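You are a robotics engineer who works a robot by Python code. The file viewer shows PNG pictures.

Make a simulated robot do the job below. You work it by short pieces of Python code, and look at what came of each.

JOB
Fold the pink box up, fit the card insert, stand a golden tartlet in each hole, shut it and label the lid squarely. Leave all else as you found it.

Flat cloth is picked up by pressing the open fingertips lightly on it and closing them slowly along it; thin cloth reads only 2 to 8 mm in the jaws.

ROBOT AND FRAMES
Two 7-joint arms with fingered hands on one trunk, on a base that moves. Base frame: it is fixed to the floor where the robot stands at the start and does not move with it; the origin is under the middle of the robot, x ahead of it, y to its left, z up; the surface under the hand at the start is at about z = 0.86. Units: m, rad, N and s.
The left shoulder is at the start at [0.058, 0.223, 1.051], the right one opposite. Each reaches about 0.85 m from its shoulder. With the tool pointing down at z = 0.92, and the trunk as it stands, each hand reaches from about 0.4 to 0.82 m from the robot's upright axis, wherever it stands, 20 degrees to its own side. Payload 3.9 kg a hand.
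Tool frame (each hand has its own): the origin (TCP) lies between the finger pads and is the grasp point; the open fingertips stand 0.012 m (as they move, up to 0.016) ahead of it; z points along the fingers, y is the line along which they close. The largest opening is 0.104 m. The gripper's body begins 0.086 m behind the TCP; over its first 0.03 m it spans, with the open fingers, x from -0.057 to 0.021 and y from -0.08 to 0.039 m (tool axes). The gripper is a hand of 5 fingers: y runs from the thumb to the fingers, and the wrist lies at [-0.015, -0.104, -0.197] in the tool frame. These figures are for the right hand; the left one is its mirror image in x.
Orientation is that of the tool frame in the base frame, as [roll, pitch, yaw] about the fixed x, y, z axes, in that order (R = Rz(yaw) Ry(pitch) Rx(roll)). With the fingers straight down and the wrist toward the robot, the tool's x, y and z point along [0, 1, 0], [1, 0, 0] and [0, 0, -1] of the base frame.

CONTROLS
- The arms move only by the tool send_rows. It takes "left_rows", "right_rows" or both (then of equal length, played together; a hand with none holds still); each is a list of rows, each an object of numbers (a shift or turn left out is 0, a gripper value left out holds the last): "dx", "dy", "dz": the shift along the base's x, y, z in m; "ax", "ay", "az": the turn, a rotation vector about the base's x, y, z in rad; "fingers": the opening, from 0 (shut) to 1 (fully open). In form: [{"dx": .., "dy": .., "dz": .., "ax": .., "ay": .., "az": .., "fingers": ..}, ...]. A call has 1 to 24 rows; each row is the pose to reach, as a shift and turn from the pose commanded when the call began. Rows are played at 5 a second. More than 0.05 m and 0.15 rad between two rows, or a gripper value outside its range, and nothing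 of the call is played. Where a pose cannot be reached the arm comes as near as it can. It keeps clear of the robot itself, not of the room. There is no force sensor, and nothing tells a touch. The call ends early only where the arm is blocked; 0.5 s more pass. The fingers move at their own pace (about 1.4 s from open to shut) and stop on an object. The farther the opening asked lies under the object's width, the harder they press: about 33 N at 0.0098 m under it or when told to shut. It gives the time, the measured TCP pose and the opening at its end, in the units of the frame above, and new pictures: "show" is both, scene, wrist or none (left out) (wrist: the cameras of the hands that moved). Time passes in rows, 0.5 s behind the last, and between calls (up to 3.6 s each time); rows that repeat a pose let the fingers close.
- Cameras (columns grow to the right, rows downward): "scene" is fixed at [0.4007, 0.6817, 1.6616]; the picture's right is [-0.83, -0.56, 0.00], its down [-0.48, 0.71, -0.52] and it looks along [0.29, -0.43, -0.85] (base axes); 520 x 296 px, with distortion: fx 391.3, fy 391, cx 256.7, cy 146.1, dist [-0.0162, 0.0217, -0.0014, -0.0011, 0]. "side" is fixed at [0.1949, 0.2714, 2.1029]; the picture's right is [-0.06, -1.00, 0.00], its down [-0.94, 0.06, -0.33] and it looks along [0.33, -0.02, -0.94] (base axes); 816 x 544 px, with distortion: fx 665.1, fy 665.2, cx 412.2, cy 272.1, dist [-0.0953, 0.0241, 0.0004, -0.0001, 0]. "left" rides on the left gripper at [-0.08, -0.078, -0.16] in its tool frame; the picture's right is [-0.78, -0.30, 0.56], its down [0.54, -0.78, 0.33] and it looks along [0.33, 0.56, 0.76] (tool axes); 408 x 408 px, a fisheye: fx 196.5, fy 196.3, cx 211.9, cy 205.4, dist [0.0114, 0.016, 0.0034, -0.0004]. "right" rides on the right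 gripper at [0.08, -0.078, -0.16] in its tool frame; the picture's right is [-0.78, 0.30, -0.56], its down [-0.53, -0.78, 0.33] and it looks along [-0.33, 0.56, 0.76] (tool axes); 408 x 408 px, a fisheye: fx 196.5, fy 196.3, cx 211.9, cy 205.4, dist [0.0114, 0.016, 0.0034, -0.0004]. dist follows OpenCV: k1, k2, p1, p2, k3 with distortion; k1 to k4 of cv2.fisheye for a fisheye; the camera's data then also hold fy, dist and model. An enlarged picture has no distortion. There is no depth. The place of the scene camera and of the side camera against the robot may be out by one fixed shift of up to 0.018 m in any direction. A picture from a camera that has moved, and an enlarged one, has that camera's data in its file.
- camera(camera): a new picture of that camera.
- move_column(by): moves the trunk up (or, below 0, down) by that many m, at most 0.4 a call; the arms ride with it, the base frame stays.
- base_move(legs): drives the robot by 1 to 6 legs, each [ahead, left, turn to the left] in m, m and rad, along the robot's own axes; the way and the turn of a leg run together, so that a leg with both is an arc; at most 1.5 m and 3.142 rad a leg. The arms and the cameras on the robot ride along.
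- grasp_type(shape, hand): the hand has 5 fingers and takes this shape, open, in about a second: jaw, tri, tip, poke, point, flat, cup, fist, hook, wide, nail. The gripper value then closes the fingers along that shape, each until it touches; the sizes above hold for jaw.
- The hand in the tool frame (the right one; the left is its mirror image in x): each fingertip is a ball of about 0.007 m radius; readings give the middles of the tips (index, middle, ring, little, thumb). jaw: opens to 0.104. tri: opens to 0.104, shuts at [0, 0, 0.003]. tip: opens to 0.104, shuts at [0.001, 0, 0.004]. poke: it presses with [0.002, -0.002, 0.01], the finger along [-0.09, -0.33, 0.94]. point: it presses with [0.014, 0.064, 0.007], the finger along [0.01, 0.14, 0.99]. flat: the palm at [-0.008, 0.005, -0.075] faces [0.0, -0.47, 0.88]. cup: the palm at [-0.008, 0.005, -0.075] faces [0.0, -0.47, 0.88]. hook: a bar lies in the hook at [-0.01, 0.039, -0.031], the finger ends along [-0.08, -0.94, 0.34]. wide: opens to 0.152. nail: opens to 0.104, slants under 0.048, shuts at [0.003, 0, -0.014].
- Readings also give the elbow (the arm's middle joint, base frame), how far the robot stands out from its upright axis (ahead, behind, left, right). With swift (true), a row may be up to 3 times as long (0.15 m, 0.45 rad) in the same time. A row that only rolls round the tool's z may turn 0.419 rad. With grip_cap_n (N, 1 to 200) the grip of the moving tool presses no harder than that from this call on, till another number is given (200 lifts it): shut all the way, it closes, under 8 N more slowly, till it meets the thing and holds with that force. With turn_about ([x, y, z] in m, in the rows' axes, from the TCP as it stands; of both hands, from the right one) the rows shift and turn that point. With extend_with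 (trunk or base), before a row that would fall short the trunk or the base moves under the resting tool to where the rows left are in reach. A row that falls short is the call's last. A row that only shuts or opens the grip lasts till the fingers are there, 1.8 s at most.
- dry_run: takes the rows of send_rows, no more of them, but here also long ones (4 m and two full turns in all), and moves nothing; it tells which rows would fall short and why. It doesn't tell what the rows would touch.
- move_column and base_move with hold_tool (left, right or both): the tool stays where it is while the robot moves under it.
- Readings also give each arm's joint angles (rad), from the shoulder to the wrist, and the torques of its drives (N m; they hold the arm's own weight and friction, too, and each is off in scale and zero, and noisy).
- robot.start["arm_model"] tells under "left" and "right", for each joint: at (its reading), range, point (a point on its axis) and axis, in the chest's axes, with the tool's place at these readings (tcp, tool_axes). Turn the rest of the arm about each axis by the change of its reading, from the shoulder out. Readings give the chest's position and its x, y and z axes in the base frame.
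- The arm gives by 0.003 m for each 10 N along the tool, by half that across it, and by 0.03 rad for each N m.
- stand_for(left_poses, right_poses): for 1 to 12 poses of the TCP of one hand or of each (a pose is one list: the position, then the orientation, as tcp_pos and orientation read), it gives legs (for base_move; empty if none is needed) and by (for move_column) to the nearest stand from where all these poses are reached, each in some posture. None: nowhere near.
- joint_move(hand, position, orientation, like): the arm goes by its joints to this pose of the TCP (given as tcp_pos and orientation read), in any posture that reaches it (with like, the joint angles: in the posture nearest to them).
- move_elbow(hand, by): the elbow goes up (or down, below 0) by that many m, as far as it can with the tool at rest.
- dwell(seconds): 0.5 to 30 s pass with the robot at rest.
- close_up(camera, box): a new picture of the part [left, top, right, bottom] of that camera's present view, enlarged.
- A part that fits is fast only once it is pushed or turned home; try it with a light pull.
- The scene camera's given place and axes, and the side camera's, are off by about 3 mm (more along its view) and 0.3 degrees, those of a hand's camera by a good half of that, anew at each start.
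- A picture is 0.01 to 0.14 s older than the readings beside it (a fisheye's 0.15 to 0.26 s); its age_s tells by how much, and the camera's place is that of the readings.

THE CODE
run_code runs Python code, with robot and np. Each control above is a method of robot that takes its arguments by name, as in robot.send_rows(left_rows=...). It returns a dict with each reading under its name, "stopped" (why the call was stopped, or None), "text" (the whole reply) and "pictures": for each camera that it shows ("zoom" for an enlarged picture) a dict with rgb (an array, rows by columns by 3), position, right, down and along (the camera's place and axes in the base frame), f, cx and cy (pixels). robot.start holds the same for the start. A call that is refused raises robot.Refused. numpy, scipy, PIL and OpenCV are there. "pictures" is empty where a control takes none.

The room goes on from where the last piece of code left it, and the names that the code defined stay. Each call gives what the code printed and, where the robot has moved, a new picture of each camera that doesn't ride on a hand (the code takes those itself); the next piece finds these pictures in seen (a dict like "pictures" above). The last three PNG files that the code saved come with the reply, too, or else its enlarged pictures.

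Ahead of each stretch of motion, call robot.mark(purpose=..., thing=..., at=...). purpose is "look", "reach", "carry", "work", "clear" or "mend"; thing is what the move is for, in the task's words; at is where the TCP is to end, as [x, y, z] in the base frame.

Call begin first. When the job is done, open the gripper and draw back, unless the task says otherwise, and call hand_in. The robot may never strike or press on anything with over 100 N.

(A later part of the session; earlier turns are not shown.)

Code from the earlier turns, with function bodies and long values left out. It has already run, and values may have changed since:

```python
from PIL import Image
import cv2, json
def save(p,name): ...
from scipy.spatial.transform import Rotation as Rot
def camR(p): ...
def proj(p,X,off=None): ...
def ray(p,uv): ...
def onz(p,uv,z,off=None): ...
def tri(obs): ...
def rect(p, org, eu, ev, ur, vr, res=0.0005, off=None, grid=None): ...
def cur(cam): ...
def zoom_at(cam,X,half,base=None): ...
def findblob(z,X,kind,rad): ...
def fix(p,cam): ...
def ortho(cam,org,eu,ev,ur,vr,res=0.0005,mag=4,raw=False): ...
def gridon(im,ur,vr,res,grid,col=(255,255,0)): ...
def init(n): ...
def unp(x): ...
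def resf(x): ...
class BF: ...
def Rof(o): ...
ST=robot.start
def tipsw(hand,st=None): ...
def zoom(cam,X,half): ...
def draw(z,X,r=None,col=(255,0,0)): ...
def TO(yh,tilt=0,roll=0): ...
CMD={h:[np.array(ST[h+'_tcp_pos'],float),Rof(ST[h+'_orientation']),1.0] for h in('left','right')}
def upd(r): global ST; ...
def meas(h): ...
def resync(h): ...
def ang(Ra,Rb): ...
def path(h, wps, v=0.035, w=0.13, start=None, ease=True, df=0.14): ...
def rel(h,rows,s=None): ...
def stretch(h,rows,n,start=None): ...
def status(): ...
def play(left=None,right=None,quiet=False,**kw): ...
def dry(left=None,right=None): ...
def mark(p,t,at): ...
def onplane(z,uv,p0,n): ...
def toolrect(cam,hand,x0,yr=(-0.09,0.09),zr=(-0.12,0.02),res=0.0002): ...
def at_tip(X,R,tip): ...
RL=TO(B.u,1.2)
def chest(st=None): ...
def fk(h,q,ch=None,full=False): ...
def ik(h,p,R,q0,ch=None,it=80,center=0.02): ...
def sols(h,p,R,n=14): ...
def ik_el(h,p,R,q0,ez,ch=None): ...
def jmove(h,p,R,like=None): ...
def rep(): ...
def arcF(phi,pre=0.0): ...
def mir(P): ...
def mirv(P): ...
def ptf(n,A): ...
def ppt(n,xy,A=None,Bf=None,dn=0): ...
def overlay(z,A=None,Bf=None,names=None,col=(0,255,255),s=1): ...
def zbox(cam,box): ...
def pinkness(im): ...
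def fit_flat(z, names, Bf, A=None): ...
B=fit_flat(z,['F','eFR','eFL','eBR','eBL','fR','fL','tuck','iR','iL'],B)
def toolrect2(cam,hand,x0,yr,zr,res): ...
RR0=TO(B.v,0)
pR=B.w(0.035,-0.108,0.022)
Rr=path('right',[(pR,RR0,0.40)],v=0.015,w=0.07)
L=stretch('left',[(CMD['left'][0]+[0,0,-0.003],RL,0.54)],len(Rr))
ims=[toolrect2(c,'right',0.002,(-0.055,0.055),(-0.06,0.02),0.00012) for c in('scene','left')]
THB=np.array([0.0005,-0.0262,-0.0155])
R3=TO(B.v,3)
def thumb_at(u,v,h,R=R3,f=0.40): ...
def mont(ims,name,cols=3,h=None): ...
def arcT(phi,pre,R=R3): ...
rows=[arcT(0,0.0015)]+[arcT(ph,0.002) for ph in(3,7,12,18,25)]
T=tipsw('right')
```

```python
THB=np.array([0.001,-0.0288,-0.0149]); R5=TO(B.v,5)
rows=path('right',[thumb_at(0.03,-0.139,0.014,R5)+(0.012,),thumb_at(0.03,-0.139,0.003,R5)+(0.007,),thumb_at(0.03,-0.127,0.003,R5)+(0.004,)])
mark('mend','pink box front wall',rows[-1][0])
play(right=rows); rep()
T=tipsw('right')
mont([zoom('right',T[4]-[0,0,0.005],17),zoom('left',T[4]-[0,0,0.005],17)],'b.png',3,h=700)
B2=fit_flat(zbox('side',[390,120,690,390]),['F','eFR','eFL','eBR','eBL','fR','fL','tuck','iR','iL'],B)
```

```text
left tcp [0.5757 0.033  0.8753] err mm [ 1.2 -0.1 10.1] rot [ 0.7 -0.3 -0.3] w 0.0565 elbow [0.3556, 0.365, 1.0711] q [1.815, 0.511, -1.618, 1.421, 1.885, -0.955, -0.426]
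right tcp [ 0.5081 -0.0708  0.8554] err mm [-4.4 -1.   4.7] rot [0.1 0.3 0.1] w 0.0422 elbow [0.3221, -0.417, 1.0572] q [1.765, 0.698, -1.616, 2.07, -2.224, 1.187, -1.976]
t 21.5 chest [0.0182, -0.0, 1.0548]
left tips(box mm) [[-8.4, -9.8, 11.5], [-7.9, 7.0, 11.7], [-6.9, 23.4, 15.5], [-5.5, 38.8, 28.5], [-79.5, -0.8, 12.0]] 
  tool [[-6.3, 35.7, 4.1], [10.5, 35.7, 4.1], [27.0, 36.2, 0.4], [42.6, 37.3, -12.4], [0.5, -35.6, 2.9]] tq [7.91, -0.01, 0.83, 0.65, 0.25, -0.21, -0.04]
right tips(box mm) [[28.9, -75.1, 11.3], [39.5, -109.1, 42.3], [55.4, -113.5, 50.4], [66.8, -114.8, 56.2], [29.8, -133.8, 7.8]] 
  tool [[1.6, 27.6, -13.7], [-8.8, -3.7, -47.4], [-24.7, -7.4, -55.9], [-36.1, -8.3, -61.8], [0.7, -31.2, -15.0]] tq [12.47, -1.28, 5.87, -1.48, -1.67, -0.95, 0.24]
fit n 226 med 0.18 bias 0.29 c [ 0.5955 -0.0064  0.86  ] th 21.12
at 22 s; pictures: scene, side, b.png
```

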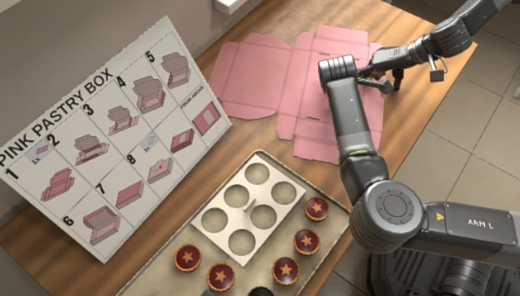

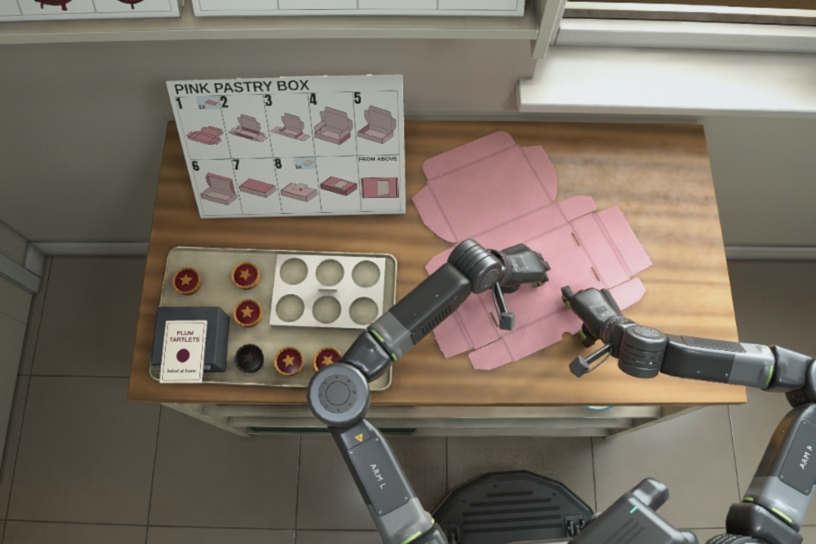

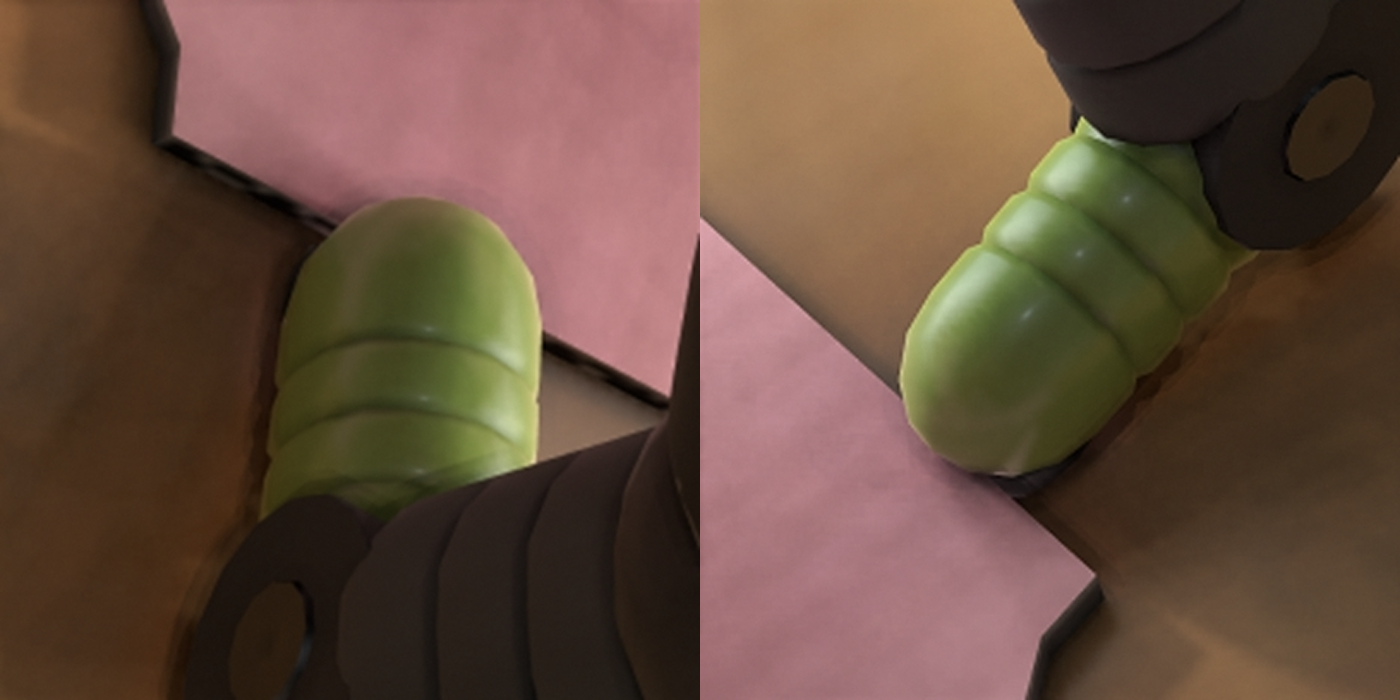

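```python
def arcT(phi,pre,R=R5):
    a=np.radians(phi); return thumb_at(0.03,-0.127+0.053*(1-np.cos(a))+pre*np.cos(a),0.004+(0.053-pre)*np.sin(a),R)
rows=[arcT(ph,pr) for ph,pr in((1.5,0.0015),(4,0.0025),(8,0.003),(13,0.003),(19,0.003),(25,0.003))]
mark('work','pink box front wall',rows[-1][0])
play(right=rows); rep()
T=tipsw('right')
mont([zoom('right',T[4]-[0,0,0.005],40),zoom('left',T[4]-[0,0,0.005],40)],'b.png',3,h=600)
B2=fit_flat(zbox('side',[390,120,690,390]),['eBR','eBL','fR','fL','tuck','iR','iL'],B)
```

```text
left tcp [0.5777 0.0353 0.8756] err mm [ 3.2  2.2 10.4] rot [ 0.7 -0.3 -0.3] w 0.0563 elbow [0.3542, 0.3659, 1.0708] q [1.817, 0.513, -1.616, 1.421, 1.883, -0.958, -0.429]
right tcp [ 0.5195 -0.067   0.8743] err mm [-0.2  0.1  1.5] rot [0.  0.2 0.1] w 0.0412 elbow [0.3226, -0.412, 1.063] q [1.798, 0.682, -1.592, 2.037, -2.175, 1.197, -2.007]
t 24.0 chest [0.0202, -0.0005, 1.0562]
left tips(box mm) [[-9.9, -7.2, 11.8], [-9.4, 9.6, 12.0], [-8.4, 26.0, 15.8], [-6.9, 41.5, 28.8], [-80.9, 1.9, 12.3]] 
  tool [[-6.3, 35.7, 4.1], [10.5, 35.7, 4.1], [27.0, 36.2, 0.4], [42.6, 37.3, -12.4], [0.5, -35.6, 2.9]] tq [7.2, -1.67, 0.76, 1.64, 0.95, -0.39, 0.21]
right tips(box mm) [[29.2, -63.1, 30.3], [39.6, -97.2, 61.2], [55.6, -101.6, 69.4], [67.0, -102.9, 75.1], [29.8, -119.0, 26.8]] 
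  tool [[1.6, 27.6, -13.7], [-8.8, -3.7, -47.4], [-24.7, -7.4, -55.9], [-36.1, -8.3, -61.8], [1.0, -28.4, -15.0]] tq [14.19, 0.77, 6.66, 0.73, -0.72, -0.17, 0.16]
fit n 165 med 0.16 bias 0.29 c [ 0.6003 -0.0026  0.86  ] th 23.65
at 24 s; pictures: scene, side, b.png
```

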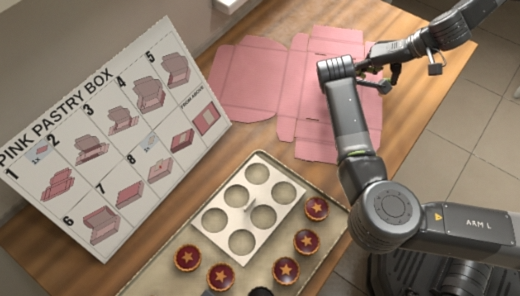

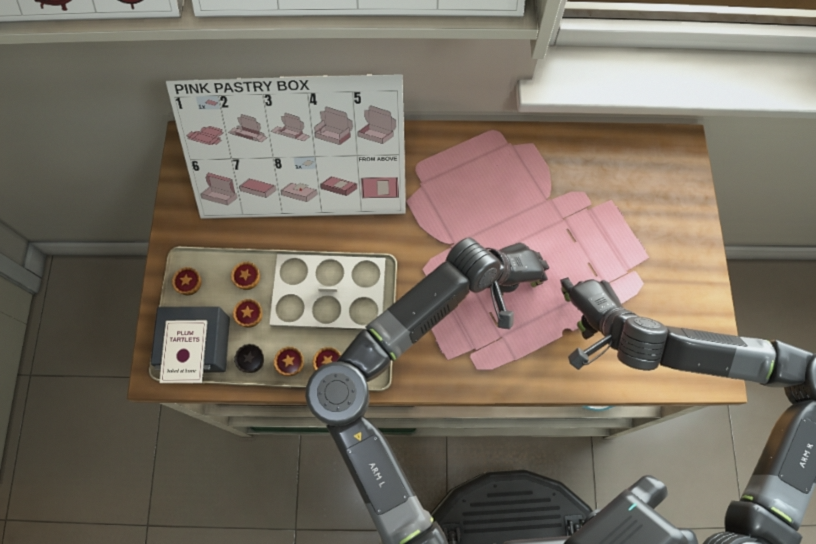

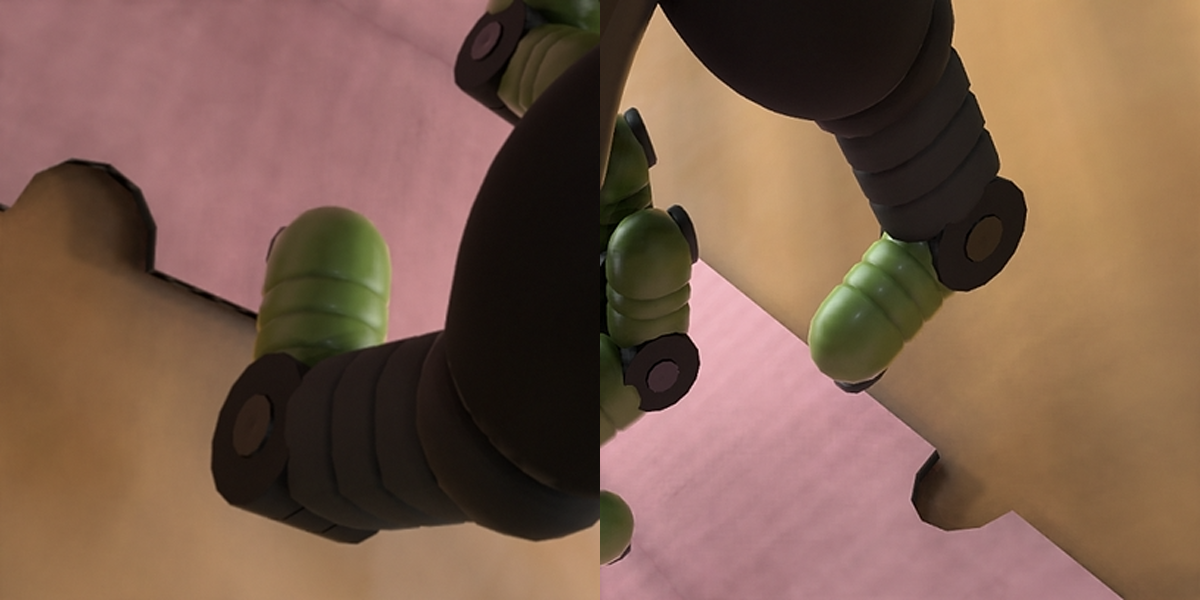

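```python
B=B2
ur,vr=(-0.30,0.35),(0.31,0.39); res=0.0004
ims=[gridon(ortho(c,[0,0,0.8598],[0,-1,0],[1,0,0],ur,vr,res,mag=4),ur,vr,res,0.02) for c in('side','scene')]
mont(ims,'a.png',1)
print(np.round(B.l(tipsw('left'))*1000,1))
```

```text
[[ -8.8 -15.1  11.8]
 [ -7.2   1.6  12. ]
 [ -5.2  17.9  15.8]
 [ -2.8  33.3  28.8]
 [-79.2  -1.5  12.3]]
at 24 s; pictures: a.png
```

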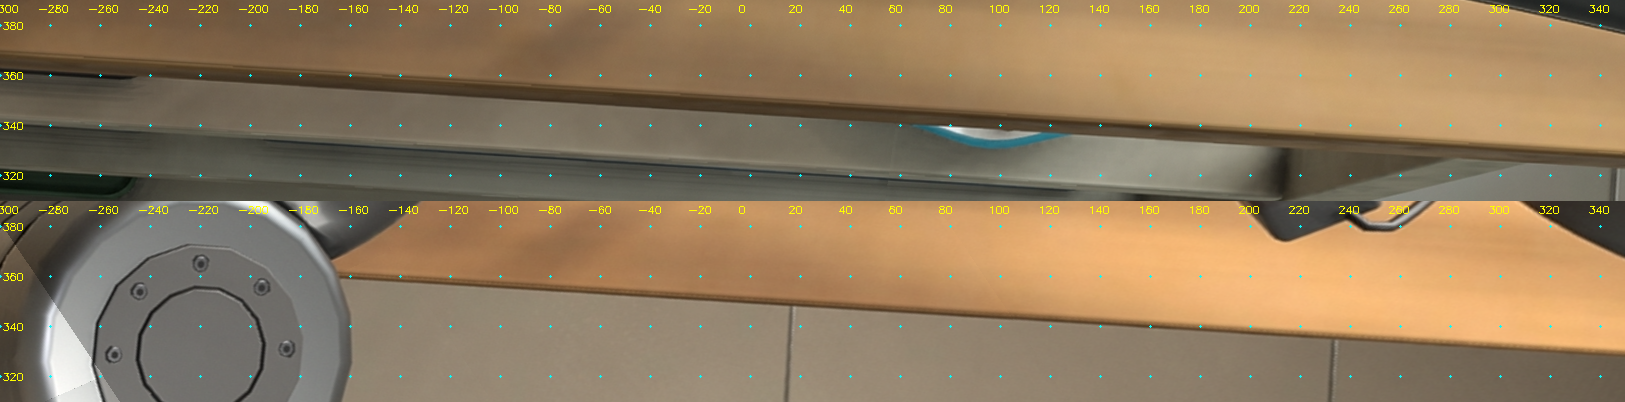

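```python
def edge_x(y): return 0.3497+0.062*y
THT=np.arctan(-0.062)
def bmove(legs,**kw):
    p0=np.array(ST['robot x, y, heading']); r=upd(robot.base_move(legs=legs,**kw)); p1=np.array(ST['robot x, y, heading'])
    Rz=Rot.from_euler('z',p1[2]-p0[2]).as_matrix()
    for h in CMD:
        if kw.get('hold_tool') in (h,'both'): continue
        CMD[h][0]=Rz@(CMD[h][0]-np.r_[p0[:2],0])+np.r_[p1[:2],0]; CMD[h][1]=Rz@CMD[h][1]
    print('base',p1,r['stopped']); return r
mark('carry','pink box blank (to the table edge)',meas('left')[0]+[-0.12,0,0])
r=bmove([[-0.12,0,0]]); print(r['text'][:200]); status()
z=zbox('side',[390,170,690,440])
B=fit_flat(z,['F','eFR','eFL','eBR','eBL','fR','fL','tuck','iR','iL'],BF(B.c+np.r_[np.array(ST['robot x, y, heading'][:2])-[-0.0035,0],0],B.th))
Image.fromarray(overlay(z)).save('a.png'); rep()
```

```text
base [-0.1216 -0.0018  0.002 ] None
t: 25.9
left_tcp_pos: [0.4533, 0.0296, 0.8755]
left_orientation: [3.126, 0.004, 0.326]
left_width: 0.057
left_shape: jaw
left_fingertips: [[-0.0063, 0.0357, 0.0041], [0.0115, 0.035, 0.003], [0.027, 0.
left tcp [0.4533 0.0296 0.8755] err mm [-3.1 -2.4 10.3] rot [0.2 0.3 0.1] w 0.057 elbow [0.2338, 0.3662, 1.0699] q [1.813, 0.511, -1.616, 1.429, 1.887, -0.948, -0.408]
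right tcp [ 0.3988 -0.0682  0.8749] err mm [-2.9  0.1  2.1] rot [ 0.1  0.1 -0. ] w 0.0412 elbow [0.2038, -0.4144, 1.0643] q [1.798, 0.682, -1.592, 2.035, -2.175, 1.196, -2.009]
t 25.9 chest [-0.101, -0.0013, 1.0555]
fit n 14 med 0.12 bias -1.79 c [ 0.4833 -0.0008  0.86  ] th 24.95
left tips(box mm) [[-5.4, -24.6, 12.0], [-4.2, -6.8, 13.0], [-1.3, 8.5, 15.6], [1.3, 23.9, 28.3], [-73.9, -15.6, 11.7]] 
  tool [[-6.3, 35.7, 4.1], [11.5, 35.0, 3.0], [27.0, 36.2, 0.4], [42.6, 37.3, -12.4], [-4.9, -33.4, 3.3]] tq [8.85, 3.48, -0.78, -2.58, -1.59, -0.96, -0.74]
right tips(box mm) [[26.1, -78.7, 30.9], [33.7, -113.6, 61.8], [49.2, -119.3, 69.9], [60.4, -121.7, 75.6], [22.0, -134.5, 27.4]] 
  tool [[1.6, 27.6, -13.7], [-8.8, -3.7, -47.4], [-24.7, -7.4, -55.9], [-36.1, -8.3, -61.8], [1.0, -28.4, -15.0]] tq [14.05, -1.3, 7.25, 0.19, -0.79, -0.32, 0.01]
at 26 s; pictures: scene, side, a.png
```

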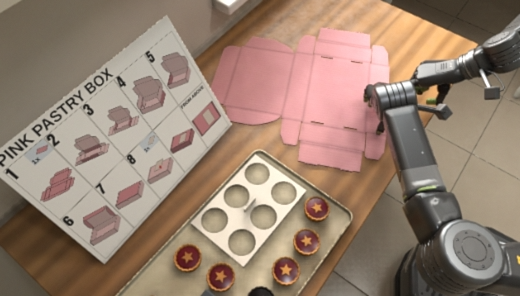

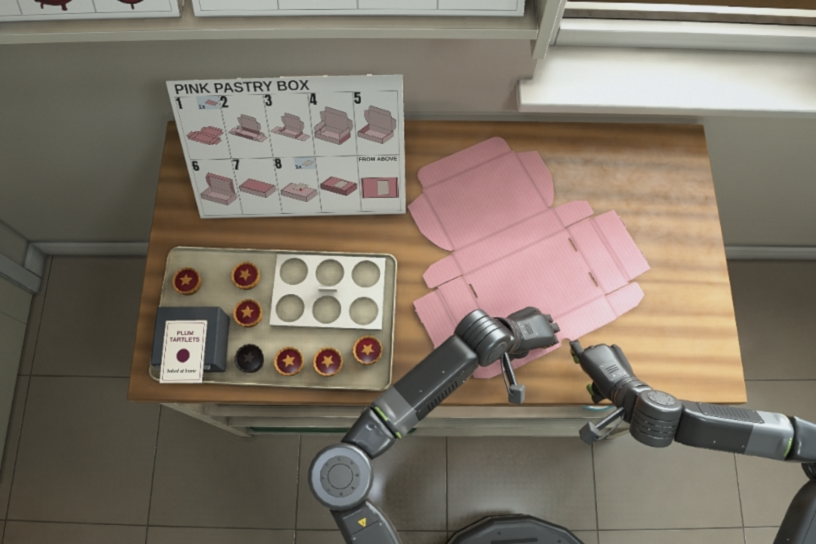

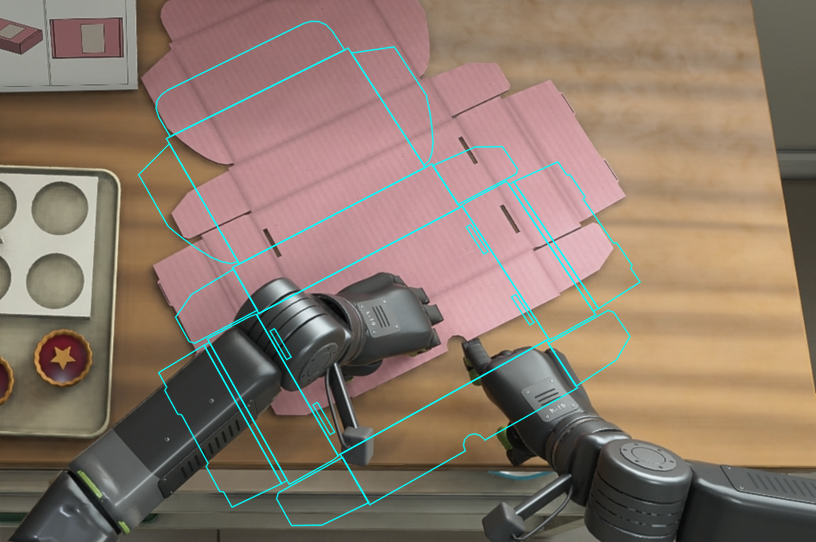

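```python
z=zbox('side',[390,120,690,390])
B=BF([0.585,-0.005],np.radians(23))
for k in range(3): B=fit_flat(z,['F','eFR','eFL','eBR','eBL','fR','fL','tuck','iR','iL'],B)
Image.fromarray(overlay(z)).save('a.png'); rep()
T=tipsw('left')
mont([zoom('left',T[[0,4]].mean(0),60),zoom('right',T[0],40)],'b.png',2,h=600)
```

```text
fit n 255 med 0.15 bias 0.31 c [ 0.582  -0.0009  0.86  ] th 22.36
fit n 255 med 0.15 bias 0.31 c [ 0.582  -0.0009  0.86  ] th 22.36
fit n 255 med 0.15 bias 0.31 c [ 0.582  -0.0009  0.86  ] th 22.36
left tips(box mm) [[-41.8, -116.0, 12.0], [-41.4, -98.2, 13.0], [-39.3, -82.8, 15.6], [-37.4, -67.2, 28.3], [-110.7, -110.2, 11.7]] 
  tool [[-6.3, 35.7, 4.1], [11.5, 35.0, 3.0], [27.0, 36.2, 0.4], [42.6, 37.3, -12.4], [-4.9, -33.4, 3.3]] tq [8.85, 3.48, -0.78, -2.58, -1.59, -0.96, -0.74]
right tips(box mm) [[-7.9, -168.6, 30.9], [1.2, -203.1, 61.8], [16.9, -208.2, 69.9], [28.3, -210.1, 75.6], [-9.6, -224.5, 27.4]] 
  tool [[1.6, 27.6, -13.7], [-8.8, -3.7, -47.4], [-24.7, -7.4, -55.9], [-36.1, -8.3, -61.8], [1.0, -28.4, -15.0]] tq [14.05, -1.3, 7.25, 0.19, -0.79, -0.32, 0.01]
at 26 s; pictures: a.png, b.png
```

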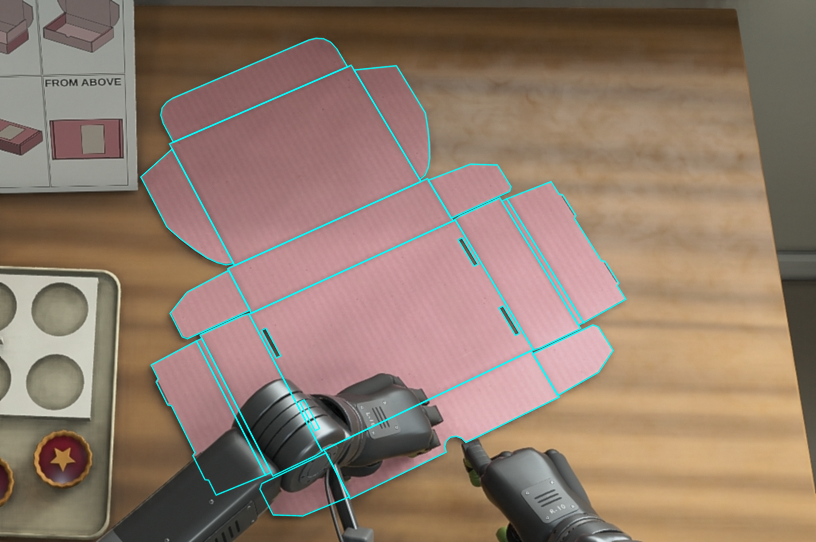

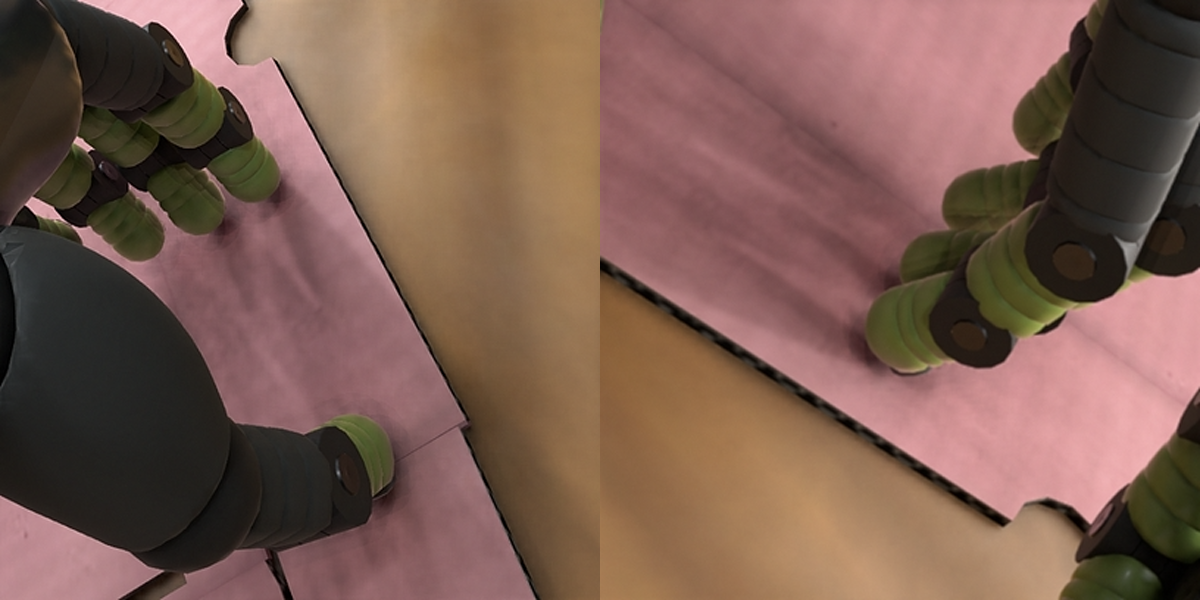

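```python
def dirb(Bf,deg): a=np.radians(deg); return Bf.u*np.cos(a)+Bf.v*np.sin(a)   # direction in the box frame, 0 = +u, 90 = +v
BT=BF([0.451,-0.04],THT)
RLa=TO(dirb(B,22),0.9)
pA=B.w(-0.052,0.0,0.0085)
L=path('left',[(CMD['left'][0]+[0.01,0,0.022],None,0.6,0.02),(pA+[0,0,0.025],RLa,1.0),(pA,RLa,1.0,0.01)],w=0.09)
R20=TO(dirb(BT,100),20)
pR=at_tip(BT.w(0.055,-0.150,0.03),R20,THB)
Rr=path('right',[(CMD['right'][0]+[-0.02,-0.01,0.02],None,0.4),(pR,R20,0.4)],v=0.02,w=0.07)
def dragrows(h,B0,B1,start,n):
    pl=B0.l(start[0]); out=[]
    sp=np.ones(n); sp[0]=sp[-1]=0.4; ss=np.cumsum(sp)/sp.sum()
    for s in ss:
        Bs=BF(B0.c+(B1.c-B0.c)*s,B0.th+(B1.th-B0.th)*s); out.append((Bs.w(pl),Rot.from_euler('z',Bs.th-B0.th).as_matrix()@start[1],start[2]))
    return out
D=dragrows('left',B,BT,L[-1],12)
print(len(L),len(Rr)); dry(L+D,Rr)
def sim(h,rows,step=3):
    q=np.array(ST[h+'_joint angles'])
    for i,(p_,R_,f) in enumerate(rows):
        q,e,a,el=ik(h,p_,R_,q,it=22,center=0.004)
        if i%step==0 or i==len(rows)-1: print(i,np.round(q,2),round(e,4),np.round(el,2))
sim('left',L+D); sim('right',Rr+path('right',[thumb_at(0,0,0)[0:0]+(at_tip(BT.w(0.055,-0.14,-0.009),R20,THB),R20,0.4)],start=Rr[-1]))
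```

```text
10 8
every row is in reach
left fingertips at the last pose, as now bent (base frame): [[0.457, -0.025, 0.875], [0.473, -0.019, 0.875], [0.489, -0.015, 0.879], [0.504, -0.011, 0.891], [0.441, 0.049, 0.875]]
right fingertips at the last pose, as now bent (base frame): [[0.349, -0.078, 0.911], [0.309, -0.093, 0.931], [0.305, -0.11, 0.938], [0.303, -0.121, 0.944], [0.296, -0.084, 0.893]]
0 [ 1.78  0.51 -1.56  1.39  1.87 -0.98 -0.44] 0.0 [0.23 0.36 1.06]
3 [ 1.75  0.42 -1.46  1.21  1.74 -1.04 -0.32] 0.0 [0.24 0.34 1.06]
6 [ 1.73  0.34 -1.41  1.03  1.57 -1.04 -0.13] 0.0 [0.25 0.31 1.05]
9 [ 1.66  0.33 -1.35  1.04  1.49 -1.04 -0.13] 0.0 [0.25 0.31 1.03]
12 [ 1.61  0.37 -1.28  1.14  1.47 -1.09 -0.18] 0.0 [0.25 0.32 1.02]
15 [ 1.57  0.4  -1.23  1.25  1.49 -1.13 -0.24] 0.0 [0.24 0.33 1.01]
18 [ 1.54  0.41 -1.19  1.34  1.51 -1.18 -0.31] 0.0 [0.24 0.33 1.  ]
21 [ 1.51  0.42 -1.16  1.4   1.53 -1.21 -0.36] 0.0 [0.24 0.34 0.99]
0 [ 1.81  0.69 -1.59  2.05 -2.16  1.21 -2.01] 0.0 [ 0.2  -0.42  1.07]
3 [ 1.83  0.73 -1.6   2.24 -2.3   1.33 -1.79] 0.0 [ 0.19 -0.43  1.07]
6 [ 1.8   0.69 -1.67  2.42 -2.55  1.55 -1.5 ] 0.0 [ 0.2  -0.42  1.06]
9 [ 1.73  0.67 -1.78  2.39 -2.73  1.54 -1.43] 0.0 [ 0.21 -0.42  1.04]
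at 26 s; pictures: scene, side
```

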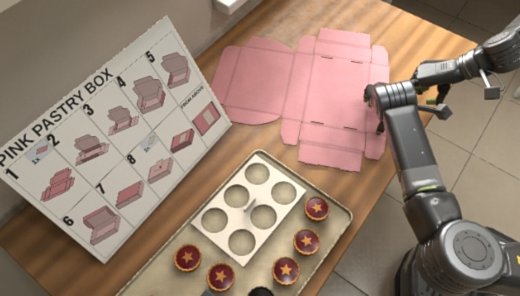

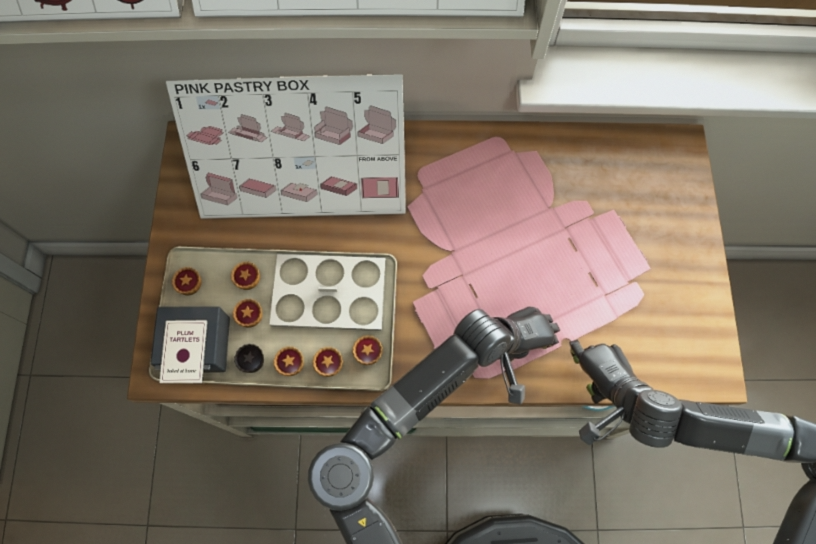

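```python
mark('mend','pink box blank (regrip with the pads)',pA)
play(L,Rr,quiet=True)
mark('carry','pink box blank (to the table edge)',D[-1][0])
play(D[:4]); 
z=zbox('side',[390,130,690,400])
s=(np.linalg.norm(D[3][0]-L[-1][0])/np.linalg.norm(D[-1][0]-L[-1][0])); Bg=BF(B.c+(BT.c-B.c)*s,B.th+(BT.th-B.th)*s); print(Bg.c,np.degrees(Bg.th))
Bn=Bg
for k in range(3): Bn=fit_flat(z,['F','eFR','eFL','eBR','eBL','fR','fL','tuck','iR','iL'],Bn)
Image.fromarray(overlay(z,Bf=Bn)).save('a.png')
print(np.round(Bn.l(tipsw('left'))*1000,1), ST['left_joint torques'])
```

```text
left tcp [0.5269 0.0363 0.8789] err mm [-1.1 -0.9 10.4] rot [ 0.1  0.1 -0.1] w 0.0977 elbow [0.2468, 0.3333, 1.0805] q [1.836, 0.4, -1.663, 1.194, 1.792, -0.902, -0.194]
right tcp [ 0.3291 -0.0834  0.8877] err mm [-0.9 -0.4  1.9] rot [0.1 0.3 0.1] w 0.0412 elbow [0.2027, -0.4152, 1.0549] q [1.754, 0.693, -1.641, 2.456, -2.597, 1.611, -1.485]
t 30.3 chest [-0.0995, -0.0005, 1.0574]
[ 0.5409 -0.0131  0.86  ] 14.234172267633893
fit n 14 med 0.58 bias -0.56 c [ 0.5348 -0.0145  0.86  ] th 16.42
fit n 12 med 0.42 bias 1.09 c [ 0.5377 -0.0155  0.86  ] th 16.5
fit n 10 med 0.25 bias -0.21 c [ 0.5357 -0.0146  0.86  ] th 16.28
[[   5.    20.2   17.1]
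 [   0.7   36.1   15.4]
 [  -5.4   52.9   18.3]
 [ -13.7   65.7   38.2]
 [-107.8  -14.9   16.2]] [17.21, 0.54, 6.33, -1.62, 0.22, 0.54, -0.11]
at 30 s; pictures: scene, side, a.png
```

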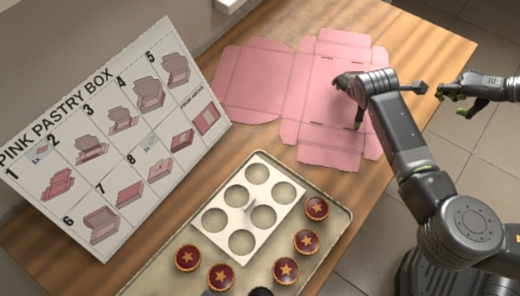

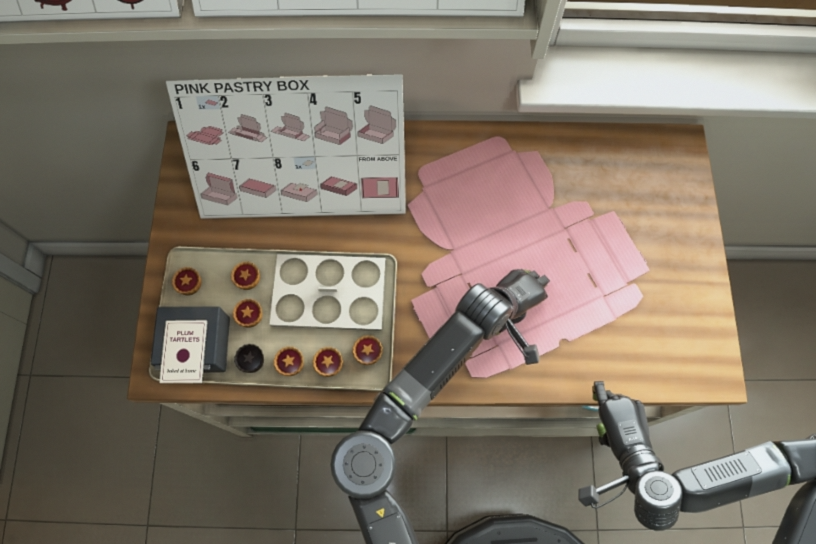

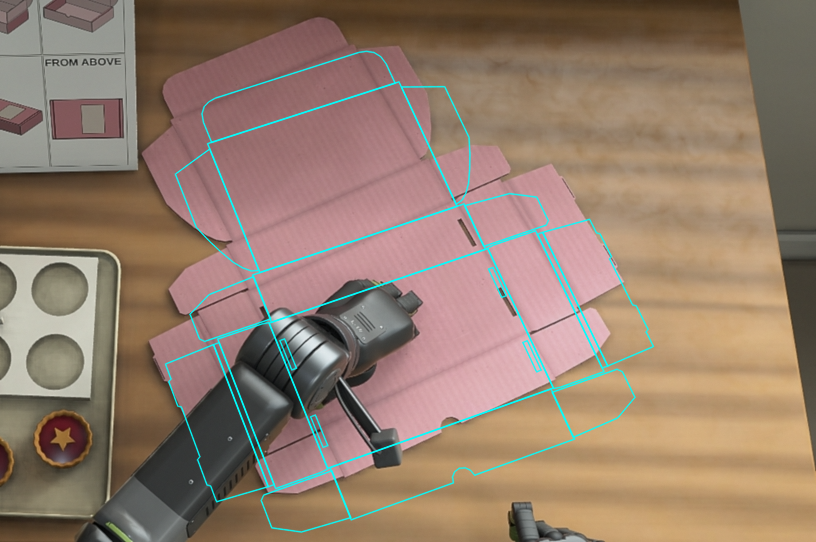

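```python
for k in range(3): B=fit_flat(z,['eBR','eBL','fR','fL','tuck','iR','iL'],B)
Image.fromarray(overlay(z,s=1.5)).save('a.png'); rep()
mont([zoom('right',B.w(0,-0.12,0),60),zoom('left',B.w(0,-0.12,0),70),zoom('scene',B.w(-0.15,-0.11,0),35),zoom('right',B.w(-0.15,-0.12,0),30)],'b.png',2,h=550)
```

```text
fit n 178 med 0.13 bias 0.31 c [0.5821 0.0017 0.86  ] th 21.49
fit n 178 med 0.13 bias 0.32 c [0.5821 0.0017 0.86  ] th 21.49
fit n 178 med 0.13 bias 0.31 c [0.5821 0.0017 0.86  ] th 21.49
left tips(box mm) [[4.9, -29.5, 17.1], [2.1, -13.3, 15.4], [-2.4, 3.9, 18.3], [-9.6, 17.5, 38.2], [-110.6, -54.2, 16.2]] 
  tool [[-5.6, 57.8, 2.6], [10.8, 59.2, 4.3], [28.6, 59.2, 1.4], [43.5, 56.0, -18.6], [-0.3, -60.2, 1.9]] tq [17.21, 0.54, 6.33, -1.62, 0.22, 0.54, -0.11]
right tips(box mm) [[-9.5, -245.6, 49.9], [-9.9, -287.7, 71.1], [3.8, -298.0, 77.8], [14.1, -303.6, 83.0], [-22.7, -297.1, 32.3]] 
  tool [[1.6, 27.6, -13.7], [-8.8, -3.7, -47.4], [-24.7, -7.4, -55.9], [-36.1, -8.3, -61.8], [1.0, -28.4, -15.0]] tq [12.53, -0.55, 6.33, 0.83, -1.13, 0.2, 0.2]
at 33 s; pictures: a.png, b.png
```

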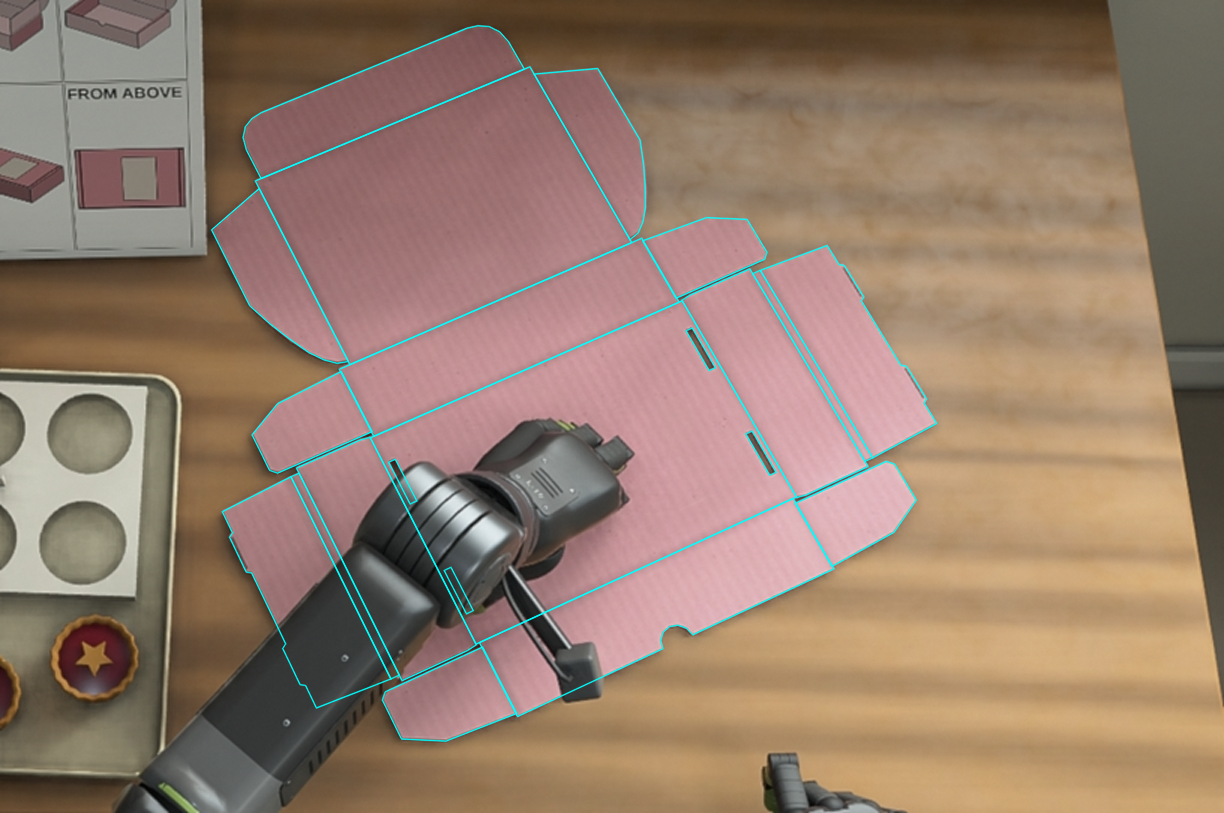

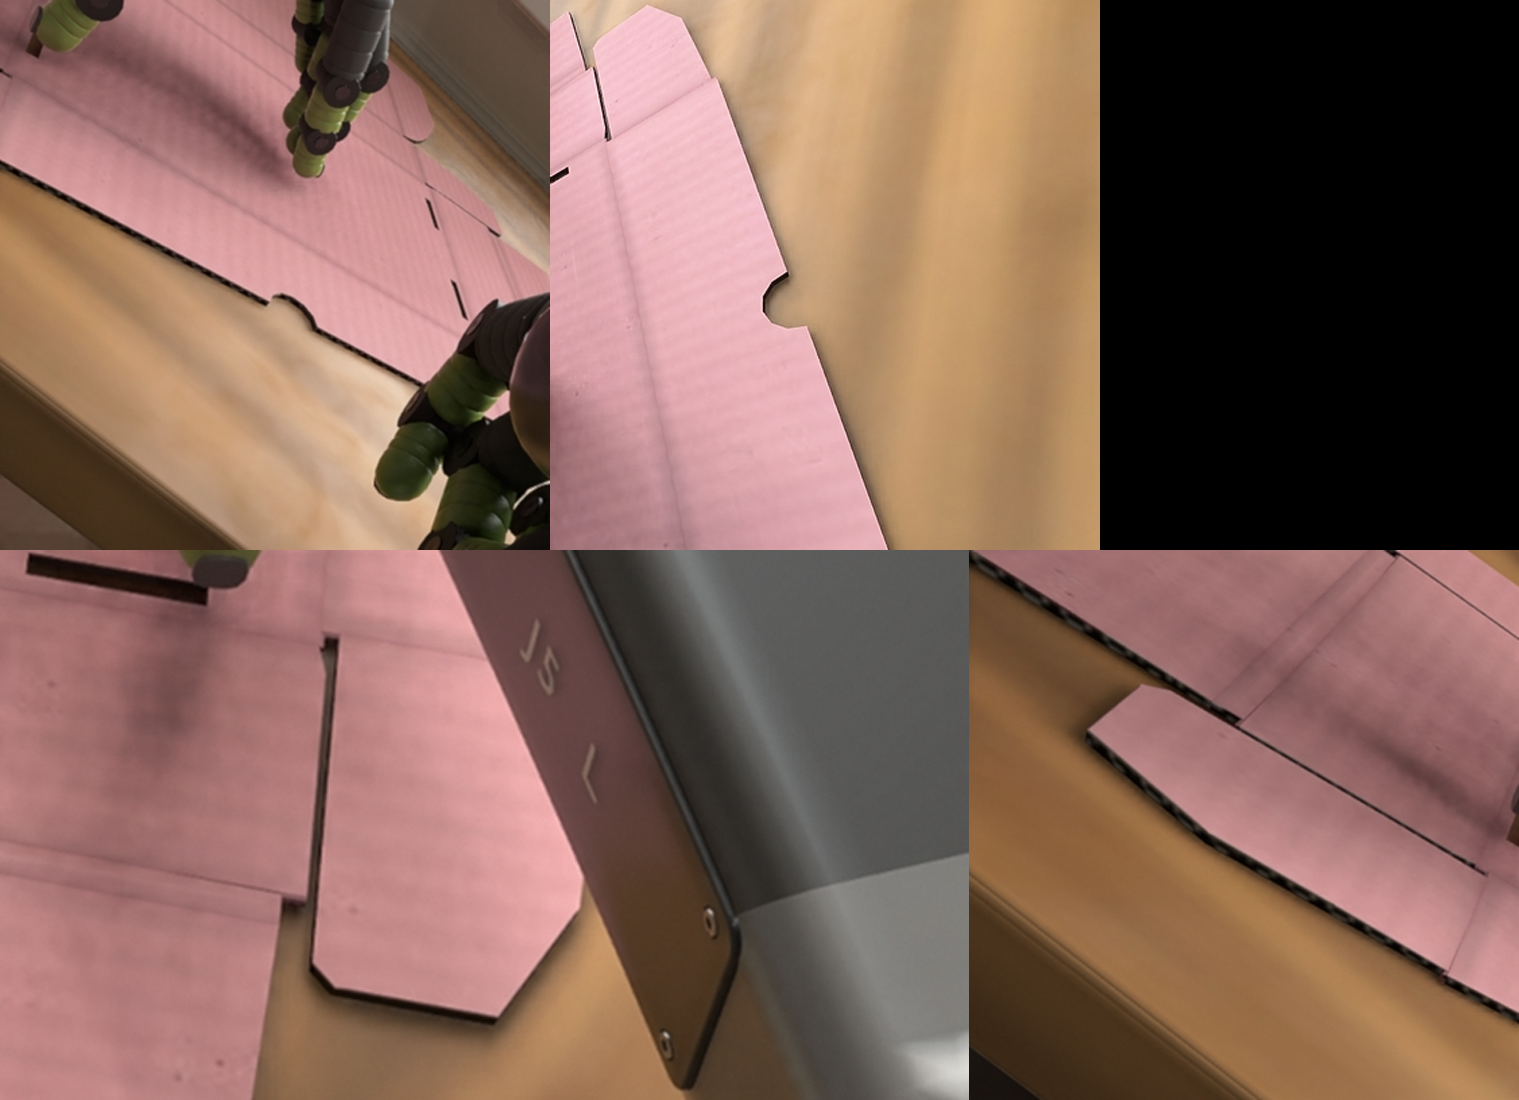

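```python
resync('left'); CMD['left'][0]=CMD['left'][0]-[0,0,0.001]
RLa=TO(dirb(B,22),0.9); pA=B.w(-0.050,0.0,0.0075)
L=path('left',[(pA+[0,0,0.014],RLa,1.0,0.025),(pA,RLa,1.0,0.008)],w=0.09)
D=dragrows('left',B,BT,L[-1],12)
mark('carry','pink box blank (to the table edge)',D[-1][0])
play(L+D[:4]); 
z=zbox('side',[390,130,690,400])
s=(np.linalg.norm(D[3][0]-L[-1][0])/np.linalg.norm(D[-1][0]-L[-1][0])); Bg=BF(B.c+(BT.c-B.c)*s,B.th+(BT.th-B.th)*s); print(Bg.c,np.degrees(Bg.th))
Bn=Bg
for k in range(3): Bn=fit_flat(z,['F','eFR','eFL','eBR','eBL','fR','fL','tuck','iR','iL'],Bn)
Image.fromarray(overlay(z,Bf=Bn)).save('a.png')
print(np.round(Bn.l(tipsw('left'))*1000,1), ST['left_joint torques'])
```

```text
left tcp [0.5285 0.0364 0.8728] err mm [-0.6 -0.7  5.3] rot [-0.4 -0.5  0.4] w 0.0969 elbow [0.2472, 0.3343, 1.0728] q [1.827, 0.403, -1.663, 1.189, 1.794, -0.883, -0.209]
right tcp [ 0.329  -0.0834  0.8876] err mm [-1.  -0.4  1.8] rot [0.1 0.3 0.1] w 0.0412 elbow [0.2017, -0.4165, 1.0523] q [1.759, 0.693, -1.635, 2.459, -2.588, 1.613, -1.487]
t 35.6 chest [-0.0993, -0.0002, 1.0551]
[ 0.541  -0.0114  0.86  ] 13.638816469630118
fit n 11 med 0.54 bias -0.51 c [ 0.5368 -0.0143  0.86  ] th 16.87
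fit n 11 med 0.27 bias 1.02 c [ 0.5425 -0.0143  0.86  ] th 17.18
fit n 11 med 0.43 bias -0.1 c [ 0.5407 -0.0135  0.86  ] th 17.03
[[   5.2   16.5   11.7]
 [   3.    33.2   10.9]
 [  -4.6   49.3   13. ]
 [ -13.    62.2   33. ]
 [-107.9  -16.6   10.6]] [13.33, 0.59, 3.43, -0.04, 0.46, -0.6, -0.12]
at 36 s; pictures: scene, side, a.png
```

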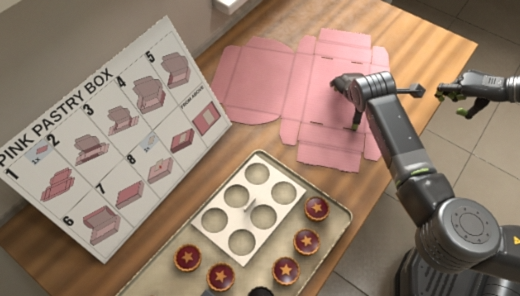

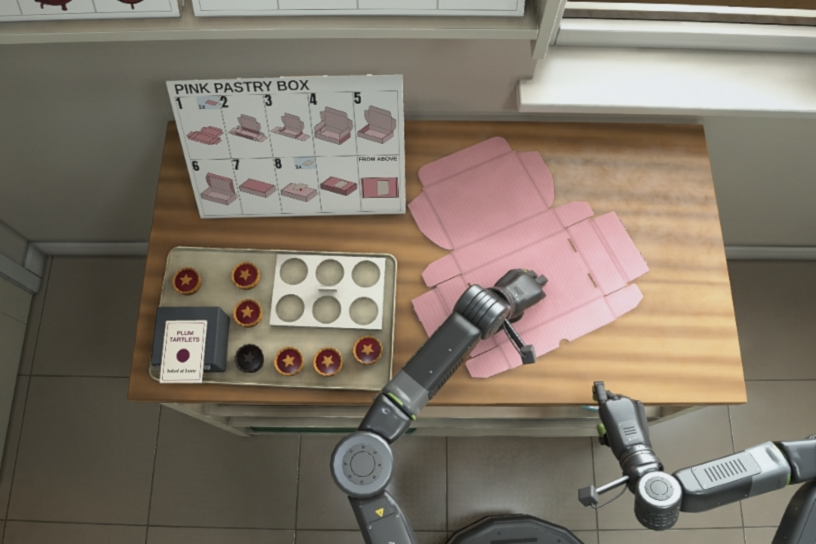

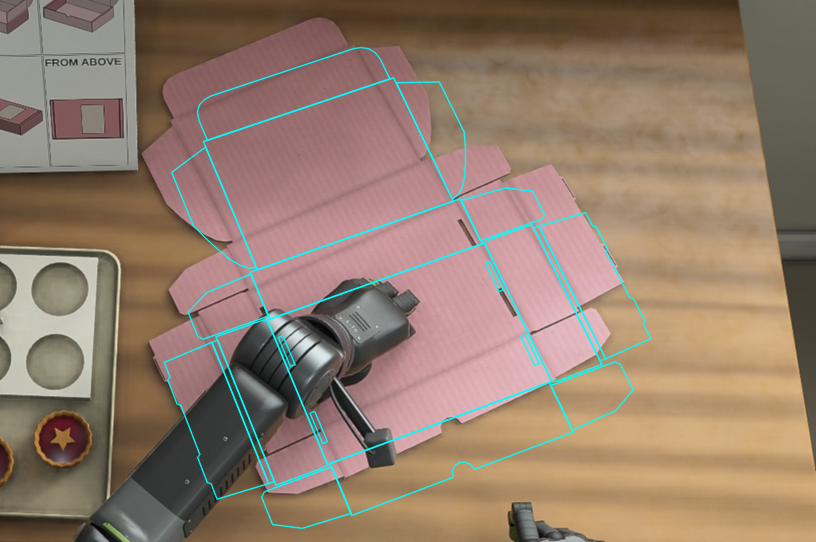

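```python
for k in range(2): B=fit_flat(z,['eBR','eBL','fR','fL','tuck','iR','iL','F','eFR'],B)
IDX=np.array([0.0005,0.0587,0.0025]); LMID=np.array([0.011,0.059,0.004])
for yaw in(80,95):
  RR=TO(dirb(B,yaw),-2.5); pR=at_tip(B.w(0.203,0.086,0.005),RR,IDX)
  print(yaw,pR); dry(None,path('right',[(pR+[0,0,0.03],RR,1.0),(pR,RR,1.0)]))
print(robot.stand_for(right_poses=[list(map(float,np.r_[pR,Rot.from_matrix(RR).as_euler('xyz')]))])['text'])
```

```text
fit n 234 med 0.14 bias 0.35 c [0.5817 0.0016 0.86  ] th 21.52
fit n 233 med 0.14 bias 0.35 c [0.5817 0.0016 0.86  ] th 21.51
80 [ 0.6789 -0.1679  0.8701]
right hand would fall short: row 13, 14, 15, 16 (row 13: joint 7 at its end (1 is at the shoulder); short by 0.01 m and 0.035 rad; the last pose is in reach with the trunk moved by -0.05 m; with extend_with the robot looks for a place from which the rows are in reach)
right fingertips at the last pose, as now bent (base frame): [[0.705, -0.16, 0.885], [0.677, -0.176, 0.92], [0.677, -0.192, 0.929], [0.679, -0.203, 0.935], [0.65, -0.171, 0.889]]
95 [ 0.684  -0.1823  0.8701]
right hand would fall short: row 10, 11, 12, 13, 14, 15, 16 (row 10: joint 7 at its end (1 is at the shoulder); short by 0.007 m and 0.017 rad; the last pose is in reach with the trunk moved by -0.1 m; with extend_with the robot looks for a place from which the rows are in reach)
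right fingertips at the last pose, as now bent (base frame): [[0.707, -0.167, 0.885], [0.684, -0.19, 0.92], [0.689, -0.205, 0.929], [0.693, -0.216, 0.935], [0.657, -0.192, 0.889]]
legs: [[0.15, 0.0, 0.0]]
by: -0.1
at 38 s; pictures: scene, side
```

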